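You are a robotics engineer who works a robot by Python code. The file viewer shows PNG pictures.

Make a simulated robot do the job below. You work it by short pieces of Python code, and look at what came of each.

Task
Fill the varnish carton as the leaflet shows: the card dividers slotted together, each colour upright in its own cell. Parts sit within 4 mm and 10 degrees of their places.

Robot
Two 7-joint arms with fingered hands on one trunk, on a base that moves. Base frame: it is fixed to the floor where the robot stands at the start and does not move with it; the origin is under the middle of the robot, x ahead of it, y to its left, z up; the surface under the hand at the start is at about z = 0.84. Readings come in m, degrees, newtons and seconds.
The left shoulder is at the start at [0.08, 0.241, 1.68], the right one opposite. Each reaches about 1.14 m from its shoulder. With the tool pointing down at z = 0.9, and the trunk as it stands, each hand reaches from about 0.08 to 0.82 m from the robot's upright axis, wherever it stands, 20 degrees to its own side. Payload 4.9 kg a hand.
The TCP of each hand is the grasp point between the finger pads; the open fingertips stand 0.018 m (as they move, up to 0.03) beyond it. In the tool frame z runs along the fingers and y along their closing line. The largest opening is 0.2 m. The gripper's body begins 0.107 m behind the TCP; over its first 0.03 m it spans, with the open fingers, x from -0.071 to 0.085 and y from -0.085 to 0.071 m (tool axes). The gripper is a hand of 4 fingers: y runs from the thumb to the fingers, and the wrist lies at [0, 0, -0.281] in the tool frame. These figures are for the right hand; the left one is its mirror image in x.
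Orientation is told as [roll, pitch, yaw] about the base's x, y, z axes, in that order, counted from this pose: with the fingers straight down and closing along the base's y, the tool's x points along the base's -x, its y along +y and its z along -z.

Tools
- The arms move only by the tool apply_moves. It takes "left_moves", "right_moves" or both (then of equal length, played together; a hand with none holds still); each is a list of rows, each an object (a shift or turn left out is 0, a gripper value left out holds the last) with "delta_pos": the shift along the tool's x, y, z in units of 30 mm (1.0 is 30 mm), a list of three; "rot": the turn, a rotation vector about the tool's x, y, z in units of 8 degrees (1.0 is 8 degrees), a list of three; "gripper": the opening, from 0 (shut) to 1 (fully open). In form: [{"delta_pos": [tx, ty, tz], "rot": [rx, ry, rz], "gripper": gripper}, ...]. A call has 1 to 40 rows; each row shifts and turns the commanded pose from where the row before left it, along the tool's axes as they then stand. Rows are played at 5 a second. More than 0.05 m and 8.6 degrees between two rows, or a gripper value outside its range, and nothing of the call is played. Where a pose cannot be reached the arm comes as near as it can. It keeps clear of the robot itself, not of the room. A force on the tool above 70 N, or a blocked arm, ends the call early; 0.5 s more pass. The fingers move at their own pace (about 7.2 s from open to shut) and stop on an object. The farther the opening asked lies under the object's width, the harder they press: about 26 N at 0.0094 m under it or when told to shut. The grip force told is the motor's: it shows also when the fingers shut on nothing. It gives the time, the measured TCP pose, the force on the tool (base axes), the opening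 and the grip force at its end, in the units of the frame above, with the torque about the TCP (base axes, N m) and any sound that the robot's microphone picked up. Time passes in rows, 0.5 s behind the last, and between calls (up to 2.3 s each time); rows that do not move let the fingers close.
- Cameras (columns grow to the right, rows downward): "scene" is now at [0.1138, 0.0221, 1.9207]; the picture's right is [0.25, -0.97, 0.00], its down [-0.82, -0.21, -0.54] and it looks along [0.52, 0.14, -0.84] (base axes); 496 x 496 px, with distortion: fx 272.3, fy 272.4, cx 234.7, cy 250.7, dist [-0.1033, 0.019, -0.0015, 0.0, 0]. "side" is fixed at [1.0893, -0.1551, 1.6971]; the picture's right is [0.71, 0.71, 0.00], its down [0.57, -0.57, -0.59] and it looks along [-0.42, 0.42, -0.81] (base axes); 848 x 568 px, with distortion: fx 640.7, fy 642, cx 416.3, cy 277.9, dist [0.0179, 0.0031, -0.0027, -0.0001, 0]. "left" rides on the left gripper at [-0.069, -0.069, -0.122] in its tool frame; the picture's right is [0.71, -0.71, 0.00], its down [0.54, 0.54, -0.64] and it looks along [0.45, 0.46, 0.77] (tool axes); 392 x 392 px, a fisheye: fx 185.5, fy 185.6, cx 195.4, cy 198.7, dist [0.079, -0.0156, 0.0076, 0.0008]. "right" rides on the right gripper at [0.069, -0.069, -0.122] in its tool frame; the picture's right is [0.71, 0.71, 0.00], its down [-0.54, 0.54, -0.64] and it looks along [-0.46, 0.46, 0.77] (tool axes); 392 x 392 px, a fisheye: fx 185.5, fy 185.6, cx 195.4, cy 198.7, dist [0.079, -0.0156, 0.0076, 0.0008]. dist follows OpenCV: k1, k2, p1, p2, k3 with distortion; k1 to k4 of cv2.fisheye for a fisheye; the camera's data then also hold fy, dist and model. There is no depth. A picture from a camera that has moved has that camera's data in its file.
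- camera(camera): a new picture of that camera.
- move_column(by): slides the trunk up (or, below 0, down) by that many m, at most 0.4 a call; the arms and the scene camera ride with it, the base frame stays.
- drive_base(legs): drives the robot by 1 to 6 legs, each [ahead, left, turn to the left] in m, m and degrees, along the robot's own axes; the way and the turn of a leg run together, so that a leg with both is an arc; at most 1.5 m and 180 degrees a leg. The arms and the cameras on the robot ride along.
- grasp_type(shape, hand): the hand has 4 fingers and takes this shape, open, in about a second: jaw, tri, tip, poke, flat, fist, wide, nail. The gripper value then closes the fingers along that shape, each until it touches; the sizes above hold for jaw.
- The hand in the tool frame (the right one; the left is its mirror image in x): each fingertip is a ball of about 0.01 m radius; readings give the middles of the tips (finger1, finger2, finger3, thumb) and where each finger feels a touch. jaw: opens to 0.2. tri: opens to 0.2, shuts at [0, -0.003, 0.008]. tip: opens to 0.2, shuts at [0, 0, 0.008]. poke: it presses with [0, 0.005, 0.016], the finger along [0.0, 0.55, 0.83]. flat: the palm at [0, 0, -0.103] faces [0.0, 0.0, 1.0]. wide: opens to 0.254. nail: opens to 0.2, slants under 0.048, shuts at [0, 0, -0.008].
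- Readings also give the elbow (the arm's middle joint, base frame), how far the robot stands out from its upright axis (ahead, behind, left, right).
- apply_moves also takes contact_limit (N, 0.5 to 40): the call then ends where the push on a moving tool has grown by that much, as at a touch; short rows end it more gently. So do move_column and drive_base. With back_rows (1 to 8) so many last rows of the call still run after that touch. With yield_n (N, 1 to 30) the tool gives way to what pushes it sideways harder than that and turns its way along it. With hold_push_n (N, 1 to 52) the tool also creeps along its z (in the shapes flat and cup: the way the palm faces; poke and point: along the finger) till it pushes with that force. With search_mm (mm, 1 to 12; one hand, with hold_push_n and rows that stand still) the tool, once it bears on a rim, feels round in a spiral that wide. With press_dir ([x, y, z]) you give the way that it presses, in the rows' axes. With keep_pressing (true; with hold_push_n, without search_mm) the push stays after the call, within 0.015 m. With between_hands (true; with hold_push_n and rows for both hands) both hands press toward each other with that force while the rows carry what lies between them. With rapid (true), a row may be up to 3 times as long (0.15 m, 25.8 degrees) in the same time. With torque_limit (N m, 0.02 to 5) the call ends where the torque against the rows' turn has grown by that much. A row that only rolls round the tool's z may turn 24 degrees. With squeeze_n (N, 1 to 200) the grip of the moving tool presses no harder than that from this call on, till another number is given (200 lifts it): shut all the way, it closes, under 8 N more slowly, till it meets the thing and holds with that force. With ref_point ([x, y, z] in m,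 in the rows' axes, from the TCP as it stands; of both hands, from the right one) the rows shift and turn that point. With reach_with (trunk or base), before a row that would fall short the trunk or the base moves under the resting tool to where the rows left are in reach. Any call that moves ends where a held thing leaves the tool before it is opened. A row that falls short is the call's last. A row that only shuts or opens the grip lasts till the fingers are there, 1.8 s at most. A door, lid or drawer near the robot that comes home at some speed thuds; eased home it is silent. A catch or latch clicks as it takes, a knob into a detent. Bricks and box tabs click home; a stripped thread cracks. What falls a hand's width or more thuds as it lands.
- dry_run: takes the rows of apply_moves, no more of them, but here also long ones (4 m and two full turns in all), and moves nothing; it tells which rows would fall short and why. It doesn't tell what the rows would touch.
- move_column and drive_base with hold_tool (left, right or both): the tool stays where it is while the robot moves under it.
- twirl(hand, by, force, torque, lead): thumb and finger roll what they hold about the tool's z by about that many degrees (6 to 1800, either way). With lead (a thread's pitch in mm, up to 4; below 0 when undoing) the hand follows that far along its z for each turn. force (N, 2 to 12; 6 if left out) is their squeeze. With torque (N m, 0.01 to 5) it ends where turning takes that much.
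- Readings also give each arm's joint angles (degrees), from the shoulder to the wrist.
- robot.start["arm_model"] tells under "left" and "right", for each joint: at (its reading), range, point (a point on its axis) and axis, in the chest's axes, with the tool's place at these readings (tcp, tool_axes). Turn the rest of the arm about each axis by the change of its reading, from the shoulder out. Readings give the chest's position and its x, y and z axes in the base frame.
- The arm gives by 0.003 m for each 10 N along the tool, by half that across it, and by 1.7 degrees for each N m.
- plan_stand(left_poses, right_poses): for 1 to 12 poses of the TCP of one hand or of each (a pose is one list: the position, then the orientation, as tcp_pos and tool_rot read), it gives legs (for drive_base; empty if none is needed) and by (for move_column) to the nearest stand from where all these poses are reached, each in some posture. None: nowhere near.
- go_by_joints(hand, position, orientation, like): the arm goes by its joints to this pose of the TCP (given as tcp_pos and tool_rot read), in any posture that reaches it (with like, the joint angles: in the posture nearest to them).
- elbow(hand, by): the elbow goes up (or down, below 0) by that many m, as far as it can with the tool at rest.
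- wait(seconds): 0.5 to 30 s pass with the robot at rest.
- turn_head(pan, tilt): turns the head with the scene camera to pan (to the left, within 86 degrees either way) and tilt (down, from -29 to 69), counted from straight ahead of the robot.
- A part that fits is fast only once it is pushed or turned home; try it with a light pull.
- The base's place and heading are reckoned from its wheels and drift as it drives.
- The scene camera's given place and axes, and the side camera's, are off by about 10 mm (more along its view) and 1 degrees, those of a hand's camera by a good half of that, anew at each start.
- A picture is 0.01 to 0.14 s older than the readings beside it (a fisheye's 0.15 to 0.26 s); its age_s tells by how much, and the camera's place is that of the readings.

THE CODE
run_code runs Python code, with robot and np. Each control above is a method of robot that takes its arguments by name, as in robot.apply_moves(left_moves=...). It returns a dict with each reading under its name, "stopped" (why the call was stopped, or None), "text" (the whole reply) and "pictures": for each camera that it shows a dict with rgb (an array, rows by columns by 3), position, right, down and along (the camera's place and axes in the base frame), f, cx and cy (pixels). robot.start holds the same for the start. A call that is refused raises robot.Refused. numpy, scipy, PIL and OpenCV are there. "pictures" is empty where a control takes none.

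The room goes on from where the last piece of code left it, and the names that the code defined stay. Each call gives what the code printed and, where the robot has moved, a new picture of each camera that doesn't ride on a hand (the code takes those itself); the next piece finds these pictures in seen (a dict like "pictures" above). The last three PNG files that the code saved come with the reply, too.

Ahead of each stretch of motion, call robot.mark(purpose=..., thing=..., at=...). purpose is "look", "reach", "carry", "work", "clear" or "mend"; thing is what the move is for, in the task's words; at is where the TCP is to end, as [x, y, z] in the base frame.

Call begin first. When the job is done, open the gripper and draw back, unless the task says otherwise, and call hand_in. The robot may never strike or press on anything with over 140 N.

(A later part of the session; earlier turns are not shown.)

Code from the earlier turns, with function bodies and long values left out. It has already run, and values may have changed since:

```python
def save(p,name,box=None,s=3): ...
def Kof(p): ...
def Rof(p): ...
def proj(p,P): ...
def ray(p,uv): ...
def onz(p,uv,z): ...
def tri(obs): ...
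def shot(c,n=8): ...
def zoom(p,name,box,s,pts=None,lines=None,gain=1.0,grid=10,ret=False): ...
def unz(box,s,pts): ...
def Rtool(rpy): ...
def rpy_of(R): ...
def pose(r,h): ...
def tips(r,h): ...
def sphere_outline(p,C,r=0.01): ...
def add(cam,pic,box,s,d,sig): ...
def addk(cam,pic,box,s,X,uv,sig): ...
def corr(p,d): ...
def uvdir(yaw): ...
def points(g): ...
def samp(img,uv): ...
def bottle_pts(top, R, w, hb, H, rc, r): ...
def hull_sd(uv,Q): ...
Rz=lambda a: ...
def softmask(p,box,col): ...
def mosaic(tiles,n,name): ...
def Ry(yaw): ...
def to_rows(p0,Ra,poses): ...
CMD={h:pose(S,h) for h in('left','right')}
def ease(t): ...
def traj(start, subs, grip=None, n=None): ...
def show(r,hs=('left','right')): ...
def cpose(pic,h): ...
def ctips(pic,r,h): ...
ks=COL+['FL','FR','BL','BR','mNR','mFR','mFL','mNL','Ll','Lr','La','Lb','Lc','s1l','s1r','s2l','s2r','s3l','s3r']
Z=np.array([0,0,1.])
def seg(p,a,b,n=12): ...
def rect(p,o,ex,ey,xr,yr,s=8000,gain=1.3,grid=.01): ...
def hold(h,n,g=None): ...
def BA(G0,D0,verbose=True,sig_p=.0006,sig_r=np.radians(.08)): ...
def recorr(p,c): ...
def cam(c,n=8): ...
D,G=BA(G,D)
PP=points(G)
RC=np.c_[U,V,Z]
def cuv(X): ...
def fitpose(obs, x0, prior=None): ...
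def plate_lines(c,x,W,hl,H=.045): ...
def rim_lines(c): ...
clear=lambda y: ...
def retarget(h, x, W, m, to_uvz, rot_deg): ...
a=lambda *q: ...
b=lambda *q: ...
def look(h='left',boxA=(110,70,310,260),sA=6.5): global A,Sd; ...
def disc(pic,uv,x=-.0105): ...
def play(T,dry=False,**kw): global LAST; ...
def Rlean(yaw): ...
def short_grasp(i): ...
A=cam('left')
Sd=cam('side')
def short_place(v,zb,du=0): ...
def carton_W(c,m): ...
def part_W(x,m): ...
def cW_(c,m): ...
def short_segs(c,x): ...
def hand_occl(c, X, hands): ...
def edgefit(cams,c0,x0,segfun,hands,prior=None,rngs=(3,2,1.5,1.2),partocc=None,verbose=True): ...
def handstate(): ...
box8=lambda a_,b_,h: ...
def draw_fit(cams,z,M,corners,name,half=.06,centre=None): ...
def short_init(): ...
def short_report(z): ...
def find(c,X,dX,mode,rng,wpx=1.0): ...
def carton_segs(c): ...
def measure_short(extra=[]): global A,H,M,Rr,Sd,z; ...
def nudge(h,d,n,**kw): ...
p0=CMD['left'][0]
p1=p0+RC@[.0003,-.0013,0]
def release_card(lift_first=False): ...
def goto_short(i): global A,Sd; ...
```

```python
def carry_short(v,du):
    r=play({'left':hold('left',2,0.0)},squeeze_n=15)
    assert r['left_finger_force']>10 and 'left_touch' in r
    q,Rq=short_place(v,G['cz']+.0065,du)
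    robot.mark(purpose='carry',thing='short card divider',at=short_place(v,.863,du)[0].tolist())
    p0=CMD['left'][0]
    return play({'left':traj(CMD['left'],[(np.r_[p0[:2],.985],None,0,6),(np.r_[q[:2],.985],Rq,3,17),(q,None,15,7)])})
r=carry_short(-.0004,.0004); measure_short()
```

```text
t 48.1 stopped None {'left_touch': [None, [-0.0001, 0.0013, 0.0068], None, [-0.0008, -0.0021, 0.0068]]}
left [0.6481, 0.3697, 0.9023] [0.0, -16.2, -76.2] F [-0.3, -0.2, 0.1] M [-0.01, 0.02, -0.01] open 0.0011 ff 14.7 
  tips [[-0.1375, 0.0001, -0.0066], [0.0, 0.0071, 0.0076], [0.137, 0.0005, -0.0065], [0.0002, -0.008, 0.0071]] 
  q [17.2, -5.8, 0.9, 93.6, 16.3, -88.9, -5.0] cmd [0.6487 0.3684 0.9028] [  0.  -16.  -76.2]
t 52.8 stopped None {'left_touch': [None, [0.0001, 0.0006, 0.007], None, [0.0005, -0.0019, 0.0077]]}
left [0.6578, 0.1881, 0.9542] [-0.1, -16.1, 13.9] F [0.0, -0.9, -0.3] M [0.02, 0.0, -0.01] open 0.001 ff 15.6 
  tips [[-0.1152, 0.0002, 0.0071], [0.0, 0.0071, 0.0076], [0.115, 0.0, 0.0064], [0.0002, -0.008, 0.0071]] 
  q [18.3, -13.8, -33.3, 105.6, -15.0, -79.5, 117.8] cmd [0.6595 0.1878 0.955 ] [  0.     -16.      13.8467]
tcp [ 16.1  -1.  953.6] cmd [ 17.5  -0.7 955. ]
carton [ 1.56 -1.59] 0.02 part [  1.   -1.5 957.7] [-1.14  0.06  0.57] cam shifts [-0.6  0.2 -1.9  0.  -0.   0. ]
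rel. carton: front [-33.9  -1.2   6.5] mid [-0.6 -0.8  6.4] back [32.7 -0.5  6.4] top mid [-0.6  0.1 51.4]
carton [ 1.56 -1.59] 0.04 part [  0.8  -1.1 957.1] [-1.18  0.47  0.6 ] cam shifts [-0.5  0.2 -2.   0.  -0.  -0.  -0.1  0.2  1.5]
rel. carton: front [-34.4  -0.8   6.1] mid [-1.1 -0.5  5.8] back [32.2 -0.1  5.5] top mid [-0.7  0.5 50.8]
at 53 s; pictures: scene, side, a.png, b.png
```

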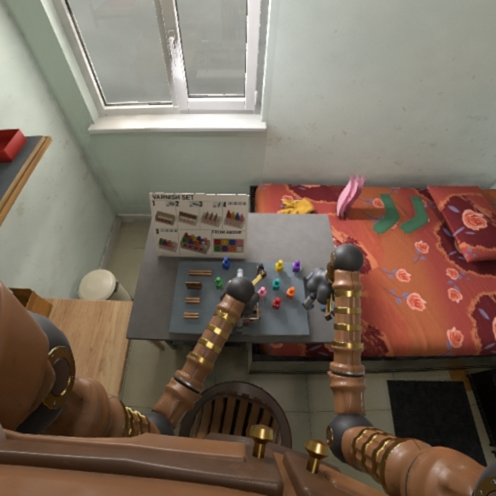

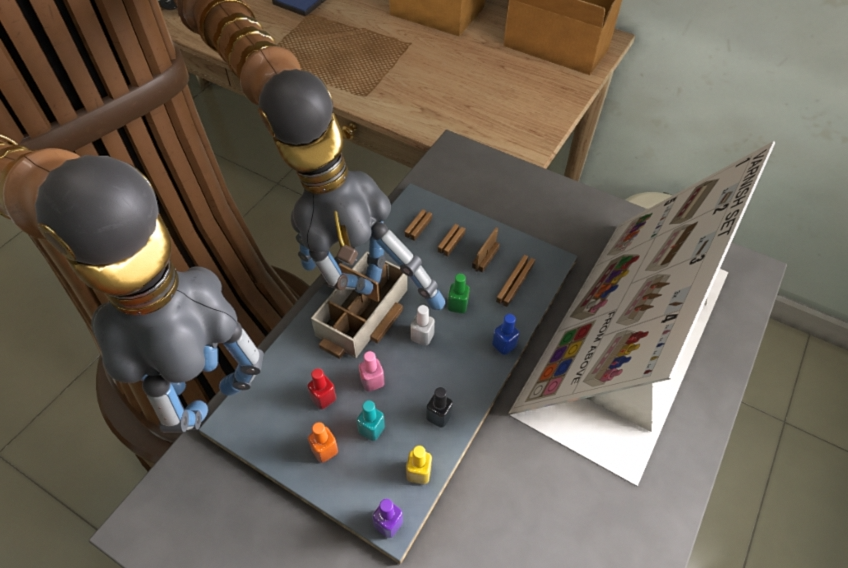

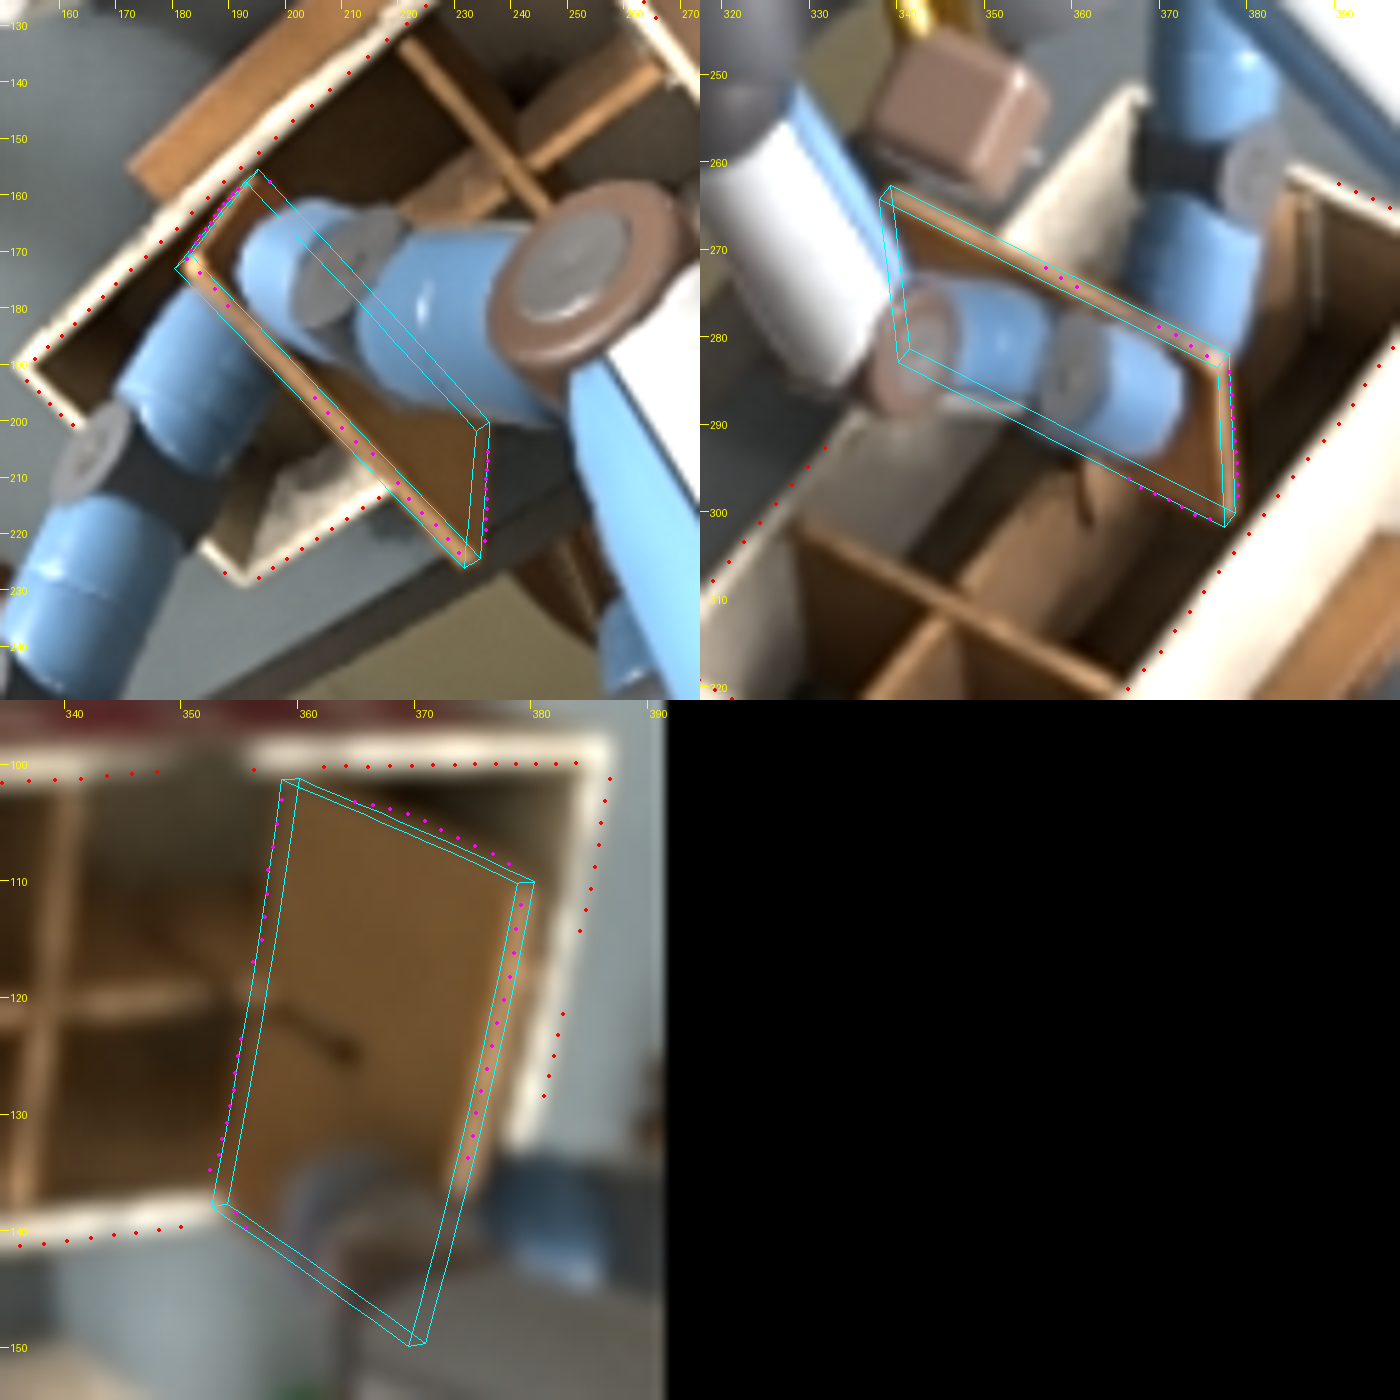

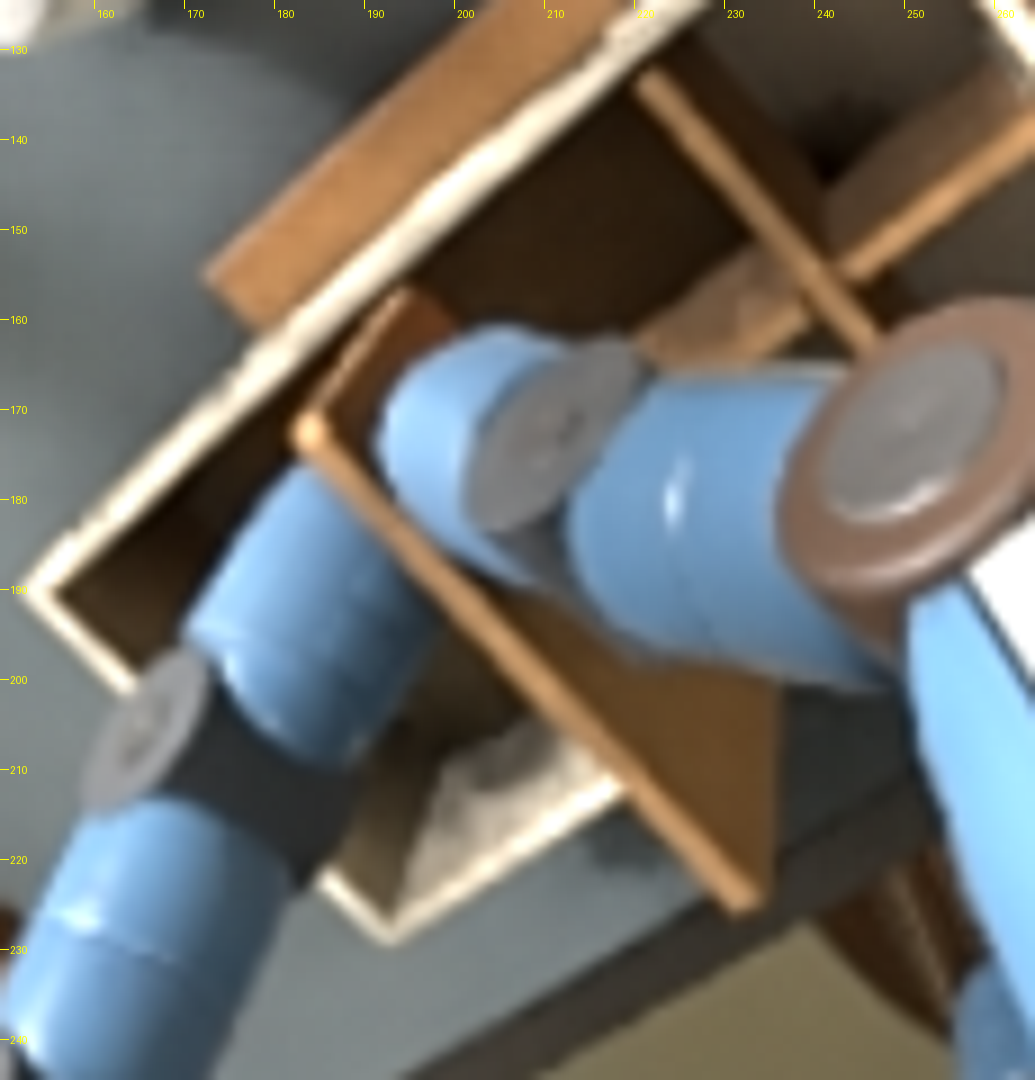

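```python
p0=CMD['left'][0]; p1=p0+RC@[.0011,.0005,0]
r=play({'left':traj(CMD['left'],[(p1,None,0,2),(p1-Z*.012,None,0,7)])},contact_limit=2)
measure_short()
```

```text
t 54.5 stopped None {'left_touch': [None, [0.0004, 0.0012, 0.0068], None, [0.0002, -0.0016, 0.0073]]}
left [0.659, 0.1879, 0.9443] [-0.2, -16.2, 13.9] F [-0.2, -0.4, -0.4] M [0.01, -0.01, 0.0] open 0.001 ff 15.1 
  tips [[-0.1152, 0.0002, 0.0071], [0.0, 0.0071, 0.0076], [0.115, 0.0, 0.0064], [0.0002, -0.008, 0.0071]] 
  q [18.4, -13.6, -33.2, 103.9, -14.9, -77.9, 118.0] cmd [0.6604 0.1886 0.943 ] [  0.     -16.      13.8467]
tcp [ 18.5  -0.4 943.7] cmd [ 18.6  -0.2 943. ]
carton [ 1.61 -1.71] 0.01 part [  2.5  -0.4 945.1] [-0.77  1.93  0.53] cam shifts [ 0.   0.2 -0.3 -0.  -0.   0. ]
rel. carton: front [-33.9   0.4  -5.1] mid [-0.7  0.7 -6.2] back [32.6  1.  -7.3] top mid [ 0.8  1.3 38.8]
carton [ 1.64 -1.7 ] 0.04 part [  1.5   0.1 944.3] [-1.15  0.95  0.33] cam shifts [ 0.   0.2 -0.4  0.  -0.   0.  -0.1  0.2  1.7]
rel. carton: front [-34.1   0.7  -6.3] mid [-0.8  0.9 -6.9] back [32.5  1.  -7.5] top mid [-0.1  1.8 38.1]
at 55 s; pictures: scene, side, a.png, b.png
```

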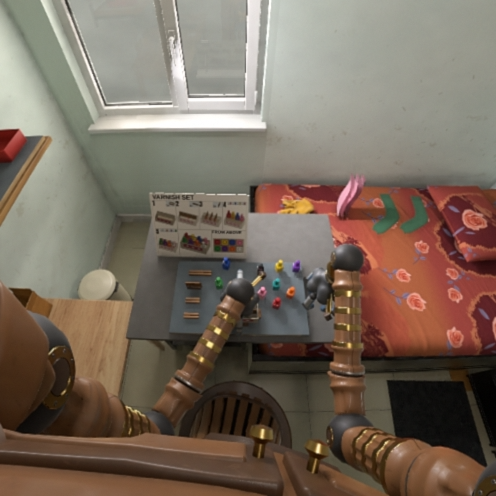

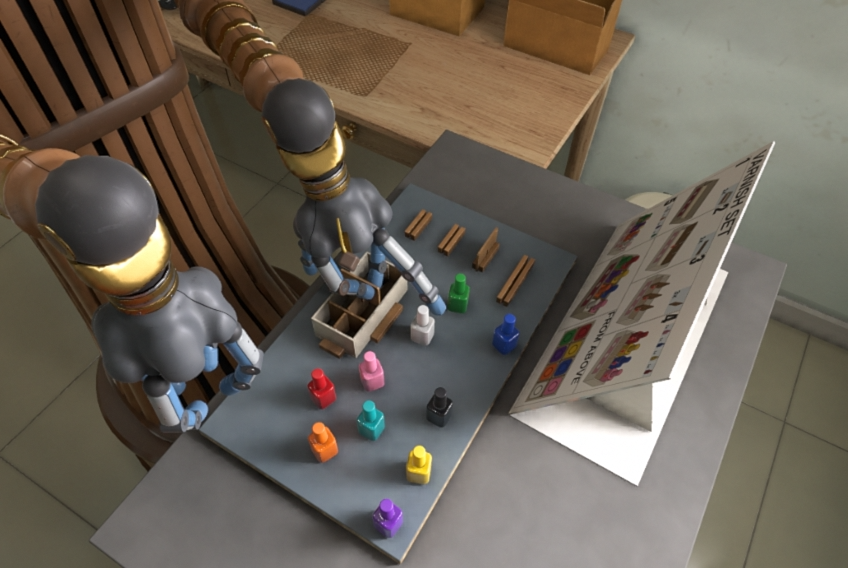

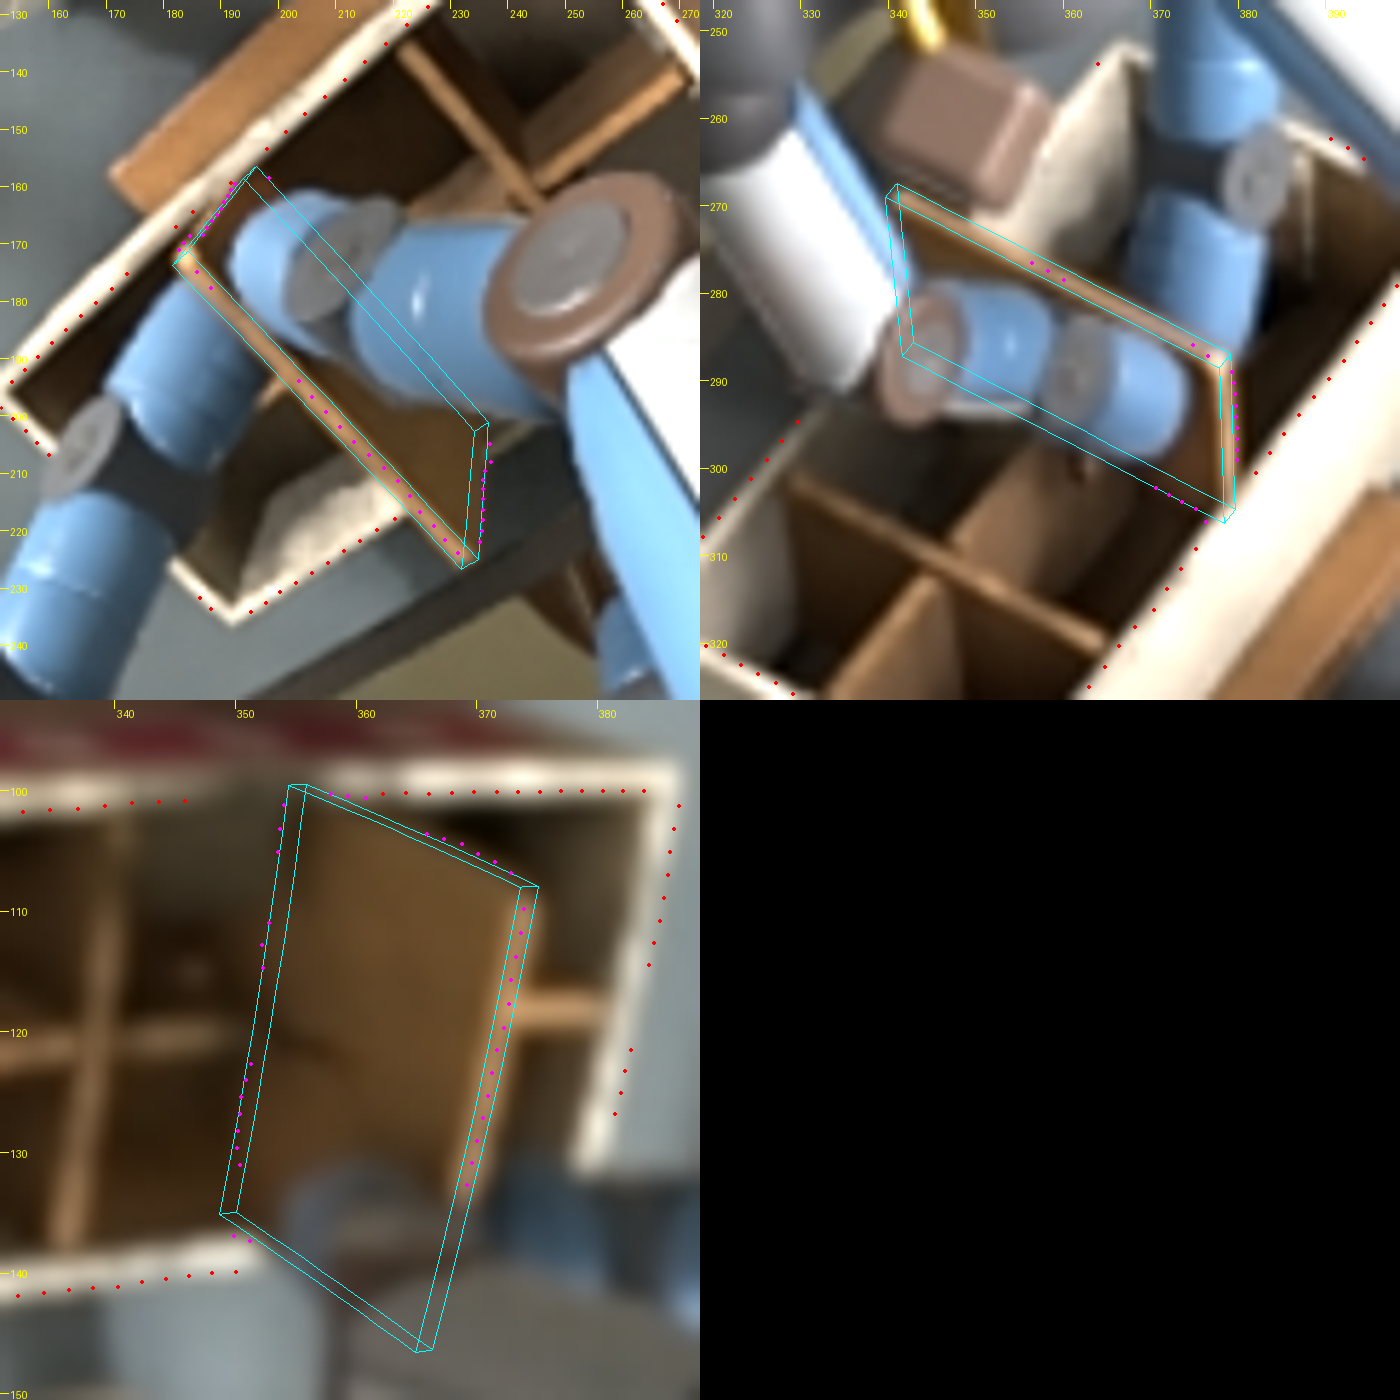

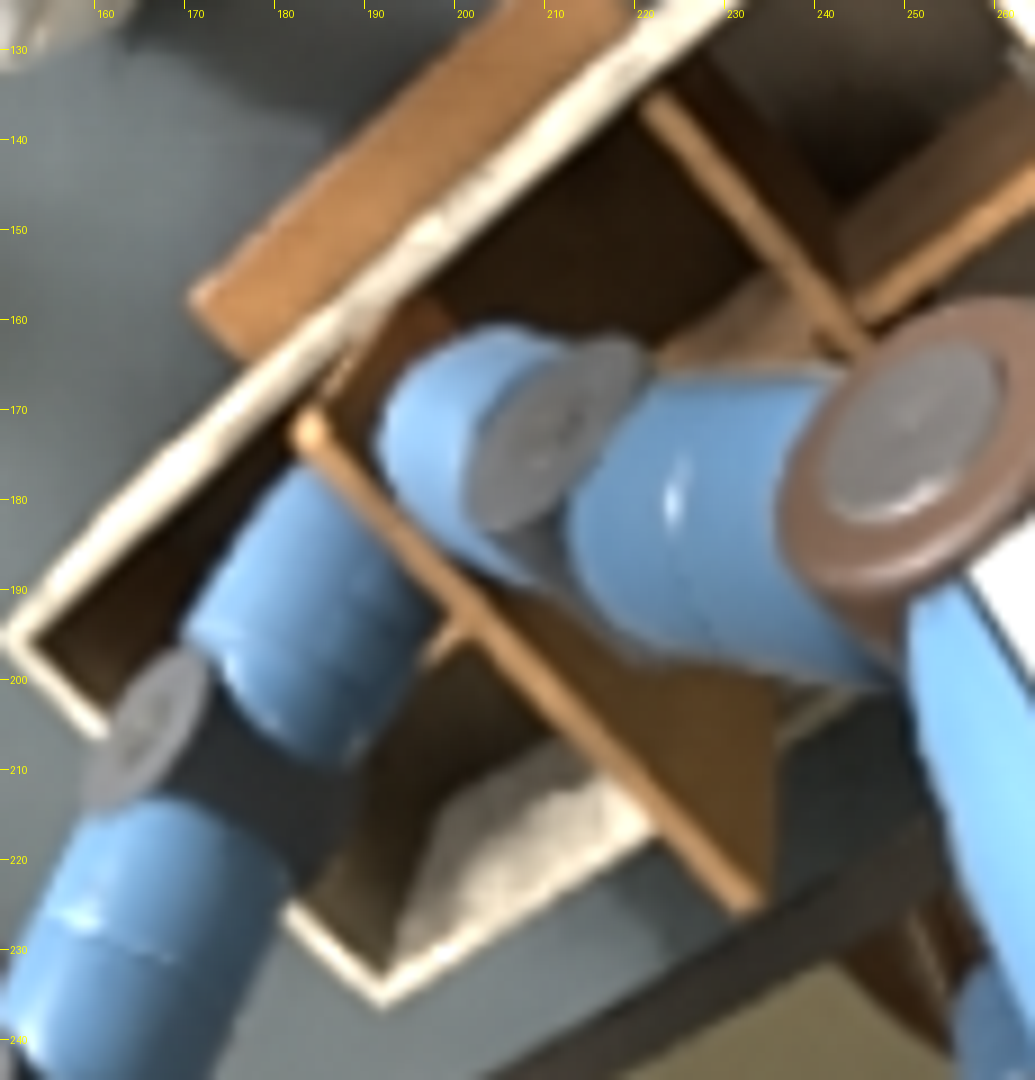

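```python
p0=CMD['left'][0]; p1=p0+RC@[-.0003,-.0015,0]
r=play({'left':traj(CMD['left'],[(p1,None,0,5),(p1-Z*.038,None,0,11)])},contact_limit=3)
Sd=cam('side'); zoom(Sd,'c.png',(290,220,450,370),6,gain=1.2)
assert CMD['left'][0][2]<.908
release_card(); r=goto_short(3)
```

```text
t 57.0 stopped None {'left_touch': [None, [0.0005, 0.0015, 0.0071], None, [0.0003, -0.0023, 0.0063]]}
left [0.6591, 0.1873, 0.9047] [-0.2, -16.2, 13.9] F [0.0, 0.9, -0.2] M [0.05, -0.02, 0.0] open 0.001 ff 15.1 
  tips [[-0.1152, 0.0002, 0.0071], [0.0, 0.0071, 0.0076], [0.115, 0.0, 0.0064], [0.0002, -0.008, 0.0071]] 
  q [18.5, -12.9, -33.1, 98.1, -14.8, -72.8, 119.3] cmd [0.6605 0.1871 0.905 ] [  0.     -16.      13.8467]
t 59.1 stopped None {}
left [0.6595, 0.1875, 0.9348] [-0.2, -16.2, 13.9] F [0.7, -1.4, -1.5] M [0.01, -0.02, 0.0] open 0.0076 ff 0.0 
  tips [[-0.1386, -0.0002, -0.0068], [0.0003, 0.0128, 0.0082], [0.1397, 0.0, -0.0075], [0.0002, -0.014, 0.0076]] 
  q [18.3, -13.4, -33.2, 102.6, -14.9, -76.9, 118.4] cmd [0.6605 0.1871 0.935 ] [  0.     -16.      13.8467]
t 63.5 stopped None {}
left [0.7109, 0.3826, 0.9029] [0.0, -15.9, -76.3] F [0.9, 0.1, -0.1] M [-0.02, 0.02, -0.03] open 0.0162 ff 0.0 
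  tips [[-0.1401, -0.0001, -0.0084], [-0.0003, 0.0185, 0.0085], [0.1397, 0.0, -0.0075], [-0.0003, -0.0165, 0.0088]] 
  q [21.3, 2.5, -4.2, 84.8, 16.1, -88.1, -4.3] cmd [0.7116 0.3834 0.9028] [ -0.  -16.  -76.2]
[115.3 177.8 902.8] [114.9 176.7 902.8]
at 64 s; pictures: scene, side, c.png, a.png, b.png
```

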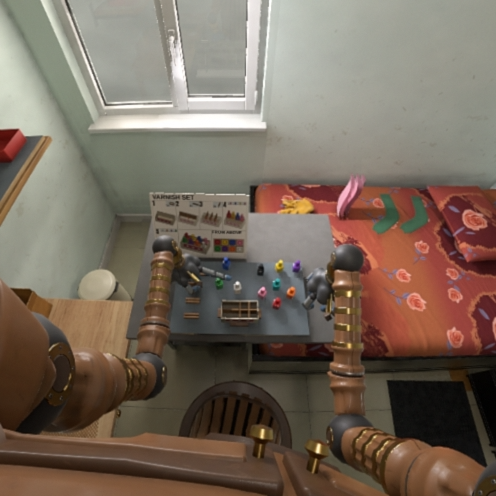

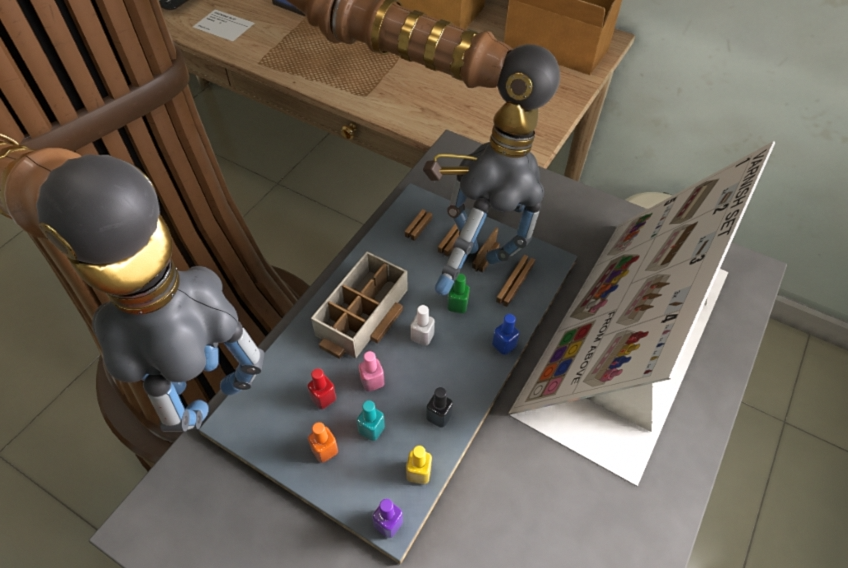

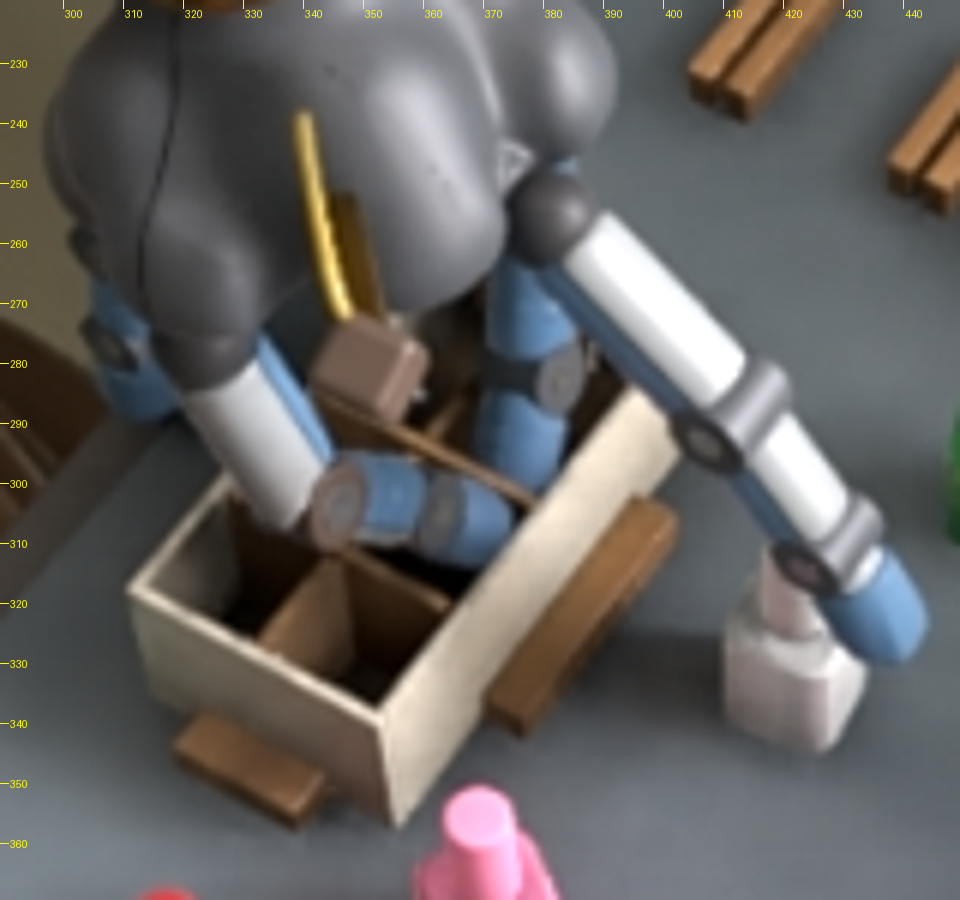

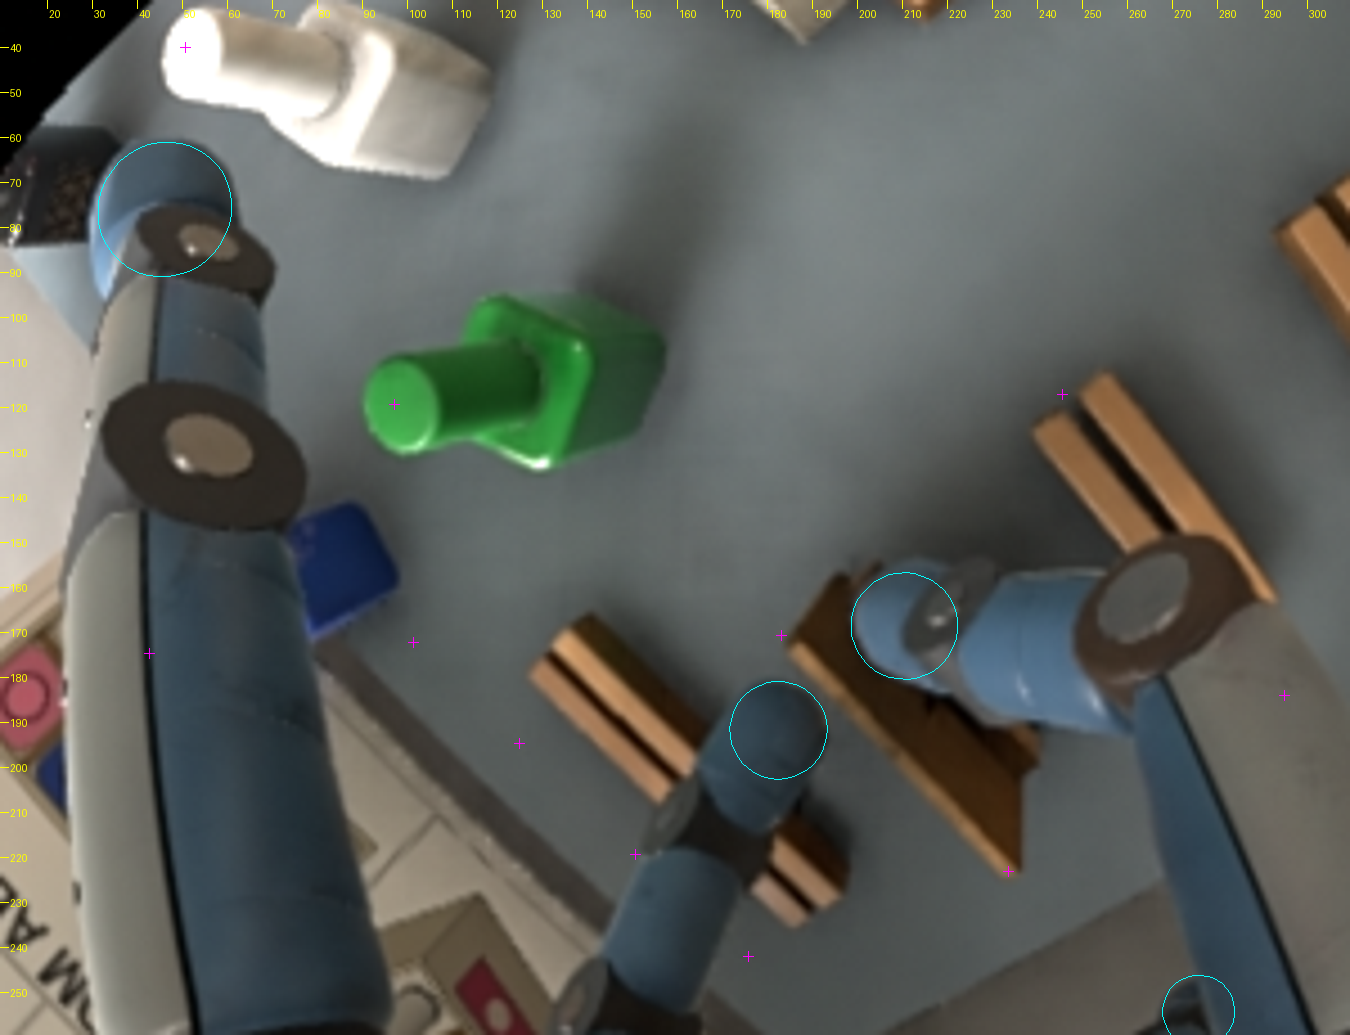

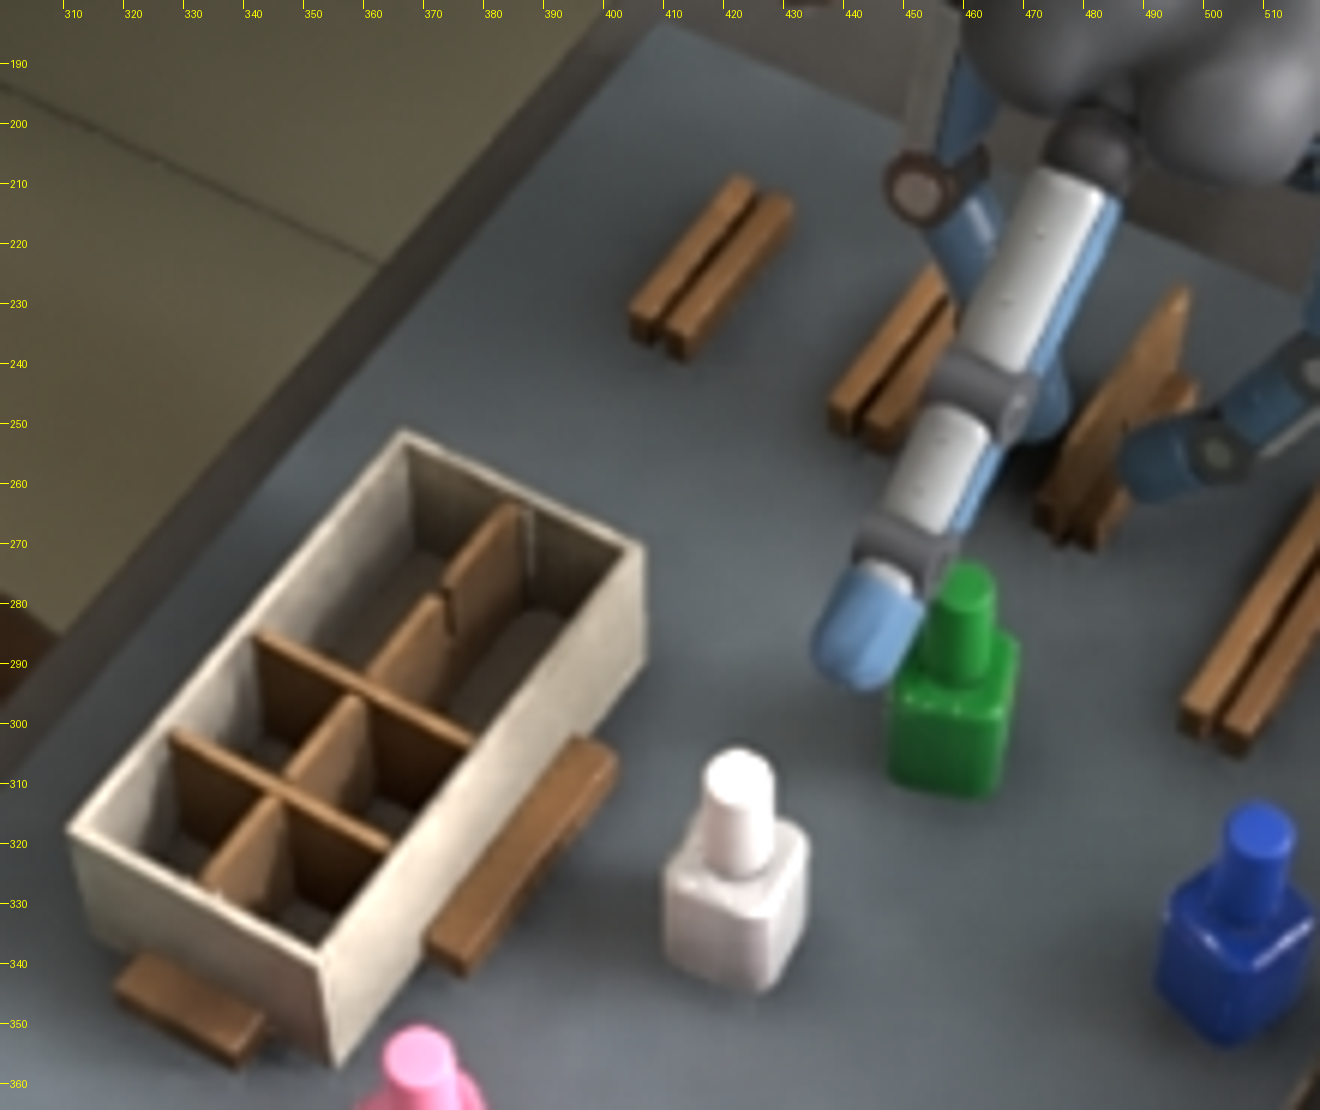

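```python
A10=A
r=carry_short(.0356,.0026); measure_short()
```

```text
t 64.8 stopped None {'left_touch': [None, [-0.0004, 0.0017, 0.0073], None, [0.0009, -0.0008, 0.0078]]}
left [0.7109, 0.3827, 0.9029] [0.0, -15.9, -76.3] F [0.3, -0.3, -0.7] M [0.0, -0.02, 0.0] open 0.0014 ff 15.1 
  tips [[-0.1345, 0.0002, -0.0039], [-0.0001, 0.0084, 0.0071], [0.1343, -0.0001, -0.0033], [0.0005, -0.0087, 0.006]] 
  q [21.3, 2.4, -4.2, 84.8, 16.1, -88.1, -4.3] cmd [0.7116 0.3834 0.9028] [ -0.  -16.  -76.2]
t 69.5 stopped None {'left_touch': [None, [0.0006, 0.0022, 0.0068], None, [-0.0002, -0.0012, 0.0071]]}
left [0.6514, 0.2232, 0.9548] [0.1, -15.9, 13.3] F [0.4, -0.5, 0.4] M [-0.01, 0.02, -0.01] open 0.0013 ff 14.9 
  tips [[-0.1189, -0.0004, 0.0063], [0.0, 0.0086, 0.0073], [0.1187, 0.0004, 0.0067], [0.0005, -0.0087, 0.006]] 
  q [19.8, -15.9, -29.3, 107.6, -13.6, -78.7, 111.7] cmd [0.653  0.2233 0.955 ] [  0.     -16.      13.8467]
tcp [ 18.9  36.  953.5] cmd [ 19.7  35.3 955. ]
carton [ 1.46 -1.71] -0.08 part [  5.2  33.5 960.4] [-1.14  2.2  -0.08] cam shifts [-0.8  1.4 -2.2  0.  -0.  -0. ]
rel. carton: front [-31.4  34.3  10.5] mid [ 1.9 34.3  9.2] back [35.2 34.3  7.9] top mid [ 3.6 35.2 54.2]
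carton [ 1.54 -1.52] -0.07 part [  2.8  35.9 956.5] [-1.56  1.07 -0.18] cam shifts [-0.9  1.1 -2.5  0.  -0.  -0.   0.1  0.1  1.3]
rel. carton: front [-32.9  36.3   5.9] mid [ 0.4 36.2  5.3] back [33.7 36.1  4.7] top mid [ 1.2 37.4 50.3]
at 70 s; pictures: scene, side, a.png, b.png
```

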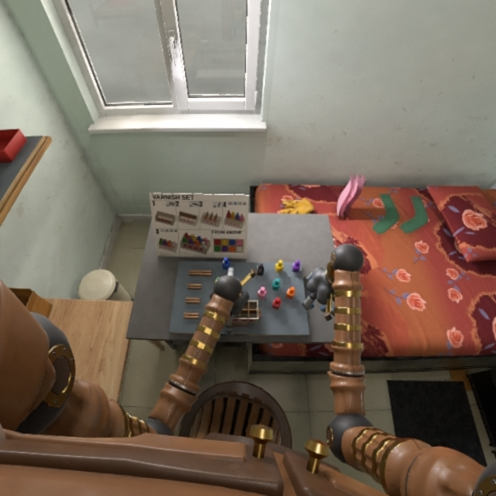

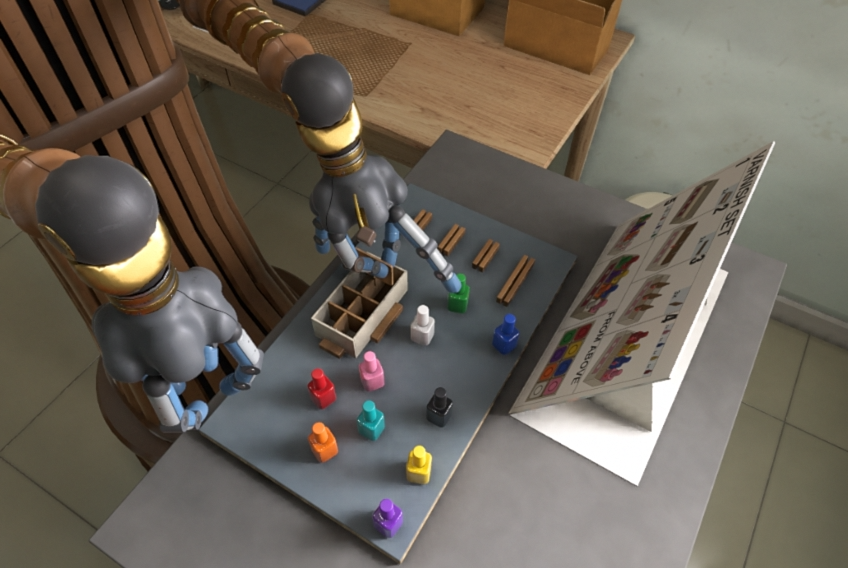

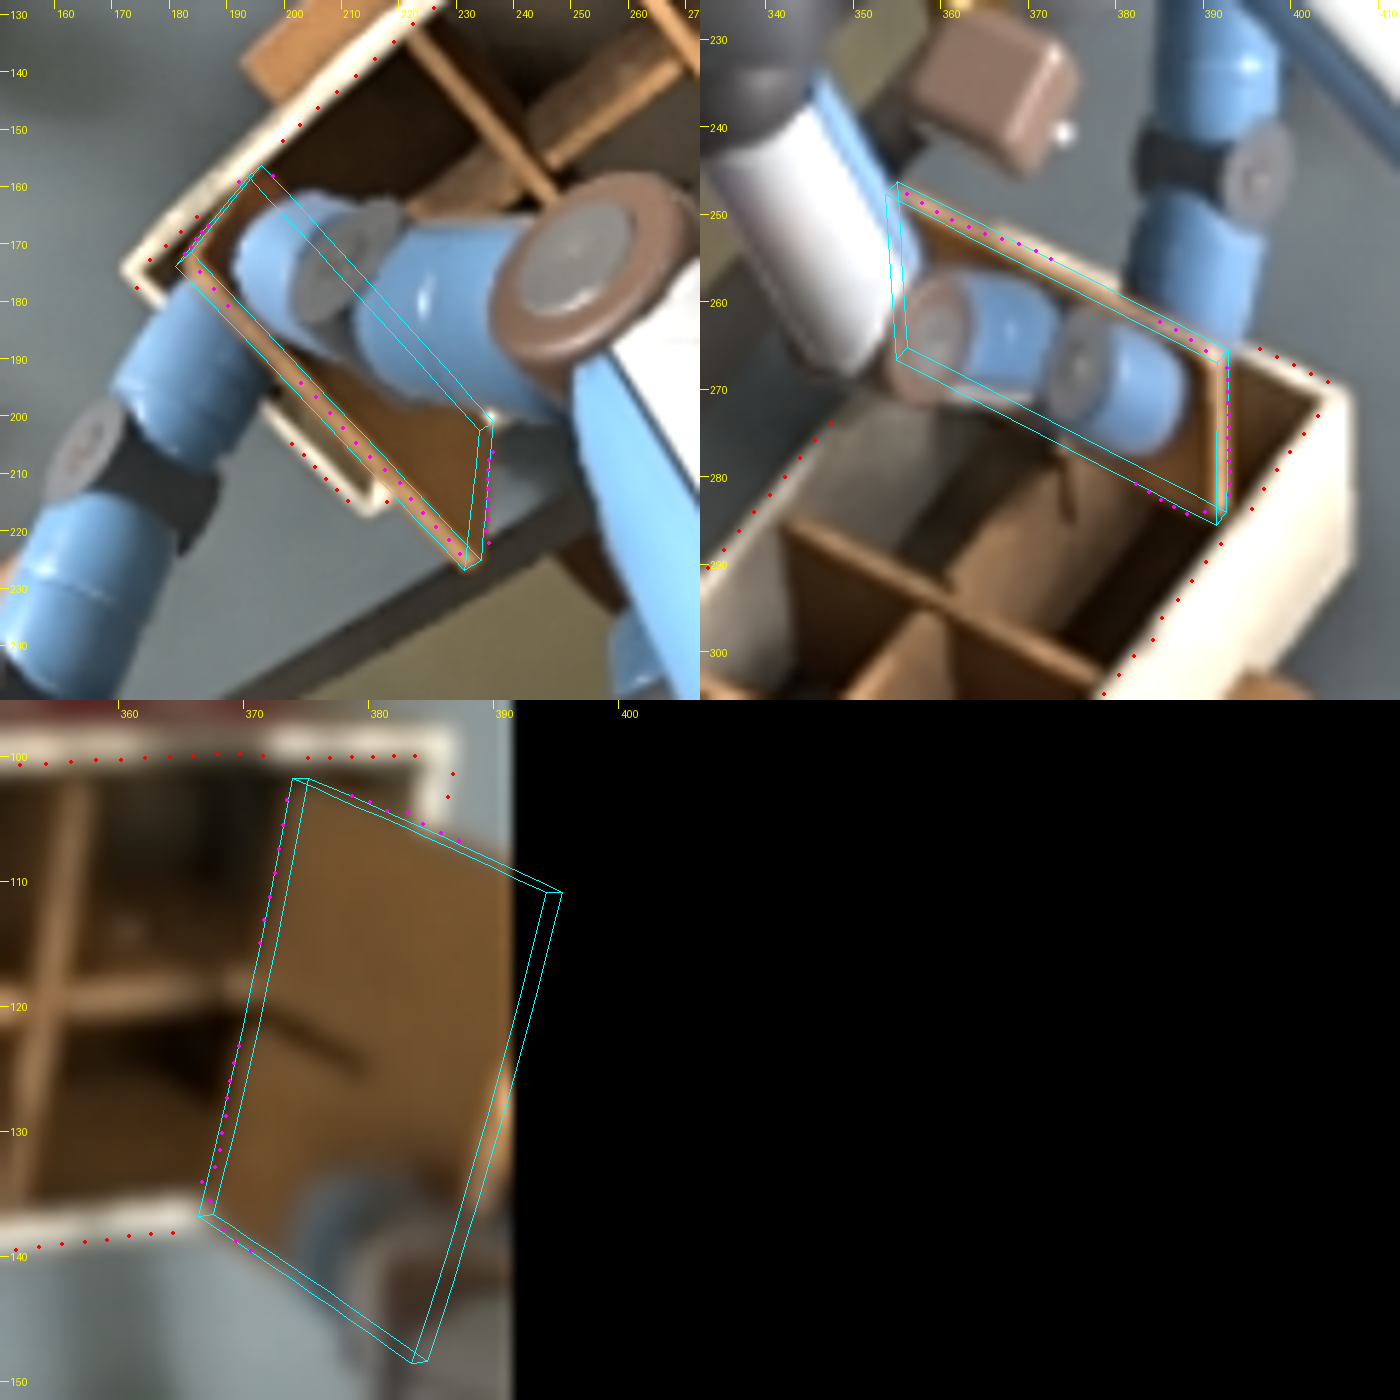

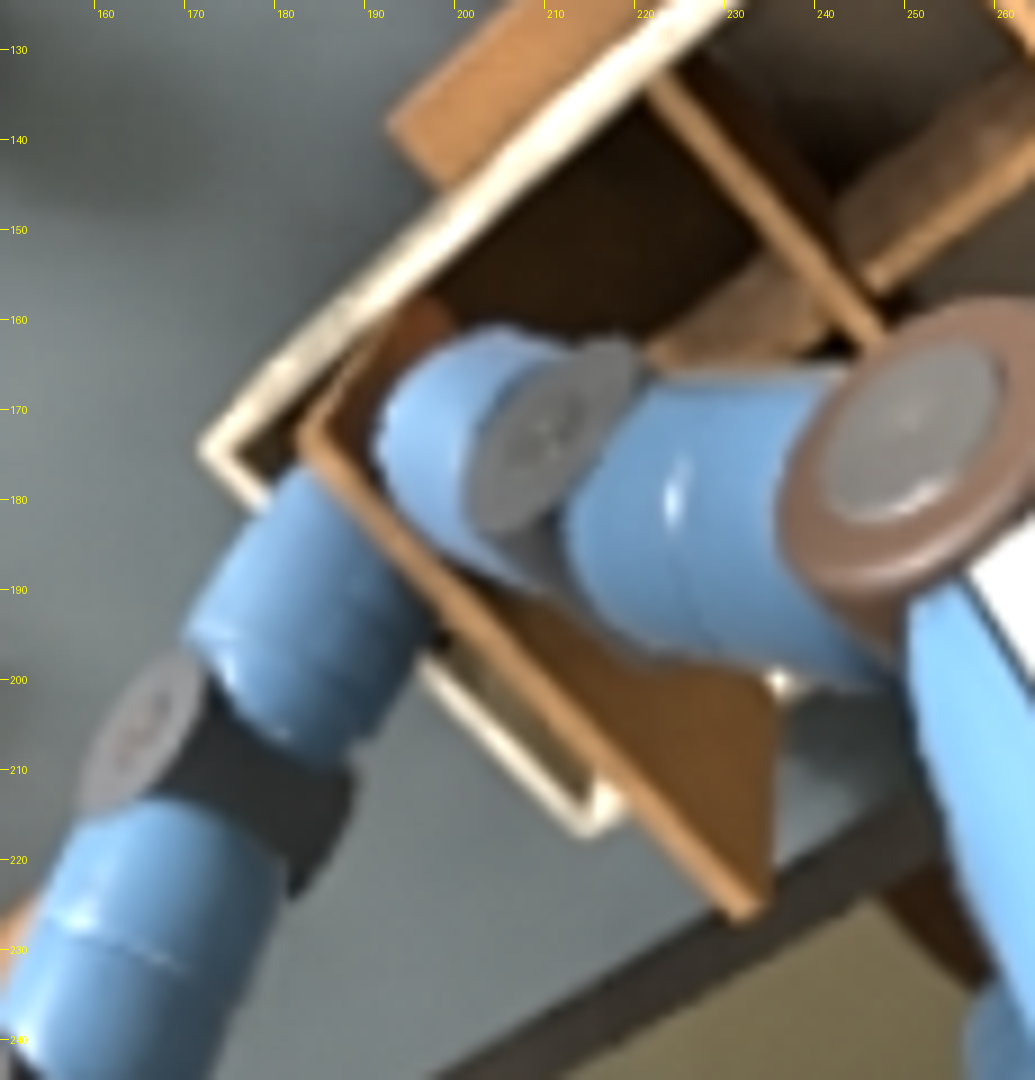

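```python
p0=CMD['left'][0]; p1=p0+RC@[-.0004,-.0005,0]
r=play({'left':traj(CMD['left'],[(p1,None,0,2),(p1-Z*.012,None,0,7)])},contact_limit=2)
measure_short()
```

```text
t 71.3 stopped None {'left_touch': [None, [-0.0001, 0.0022, 0.0065], None, [0.0, -0.0011, 0.0071]]}
left [0.6502, 0.2217, 0.9434] [0.1, -15.9, 13.9] F [-0.1, 0.3, -0.5] M [-0.01, -0.01, -0.02] open 0.0013 ff 15.0 
  tips [[-0.1189, -0.0004, 0.0063], [0.0, 0.0086, 0.0073], [0.1187, 0.0004, 0.0067], [0.0005, -0.0087, 0.006]] 
  q [19.9, -15.7, -29.4, 105.8, -13.8, -77.2, 112.7] cmd [0.6527 0.2227 0.943 ] [  0.     -16.      13.8467]
tcp [ 19.1  34.1 941.8] cmd [ 19.3  34.8 943. ]
carton [ 1.53 -1.82] -0.15 part [  4.5  32.3 948.3] [-1.05  1.91  0.29] cam shifts [ 0.4  0.5 -1.2 -0.  -0.   0. ]
rel. carton: front [-31.9  33.1  -1.8] mid [ 1.4 33.3 -2.9] back [34.6 33.5 -4. ] top mid [ 2.9 34.1 42.1]
carton [ 1.57 -1.79] -0.15 part [  0.2  34.1 945.2] [-1.43 -0.95 -1.6 ] cam shifts [ 0.3  0.5 -1.4 -0.  -0.   0.   0.3  0.2  1.3]
rel. carton: front [-34.1  35.6  -6.6] mid [-0.8 34.8 -6. ] back [32.5 33.9 -5.5] top mid [-1.5 35.9 38.9]
at 71 s; pictures: scene, side, a.png, b.png
```

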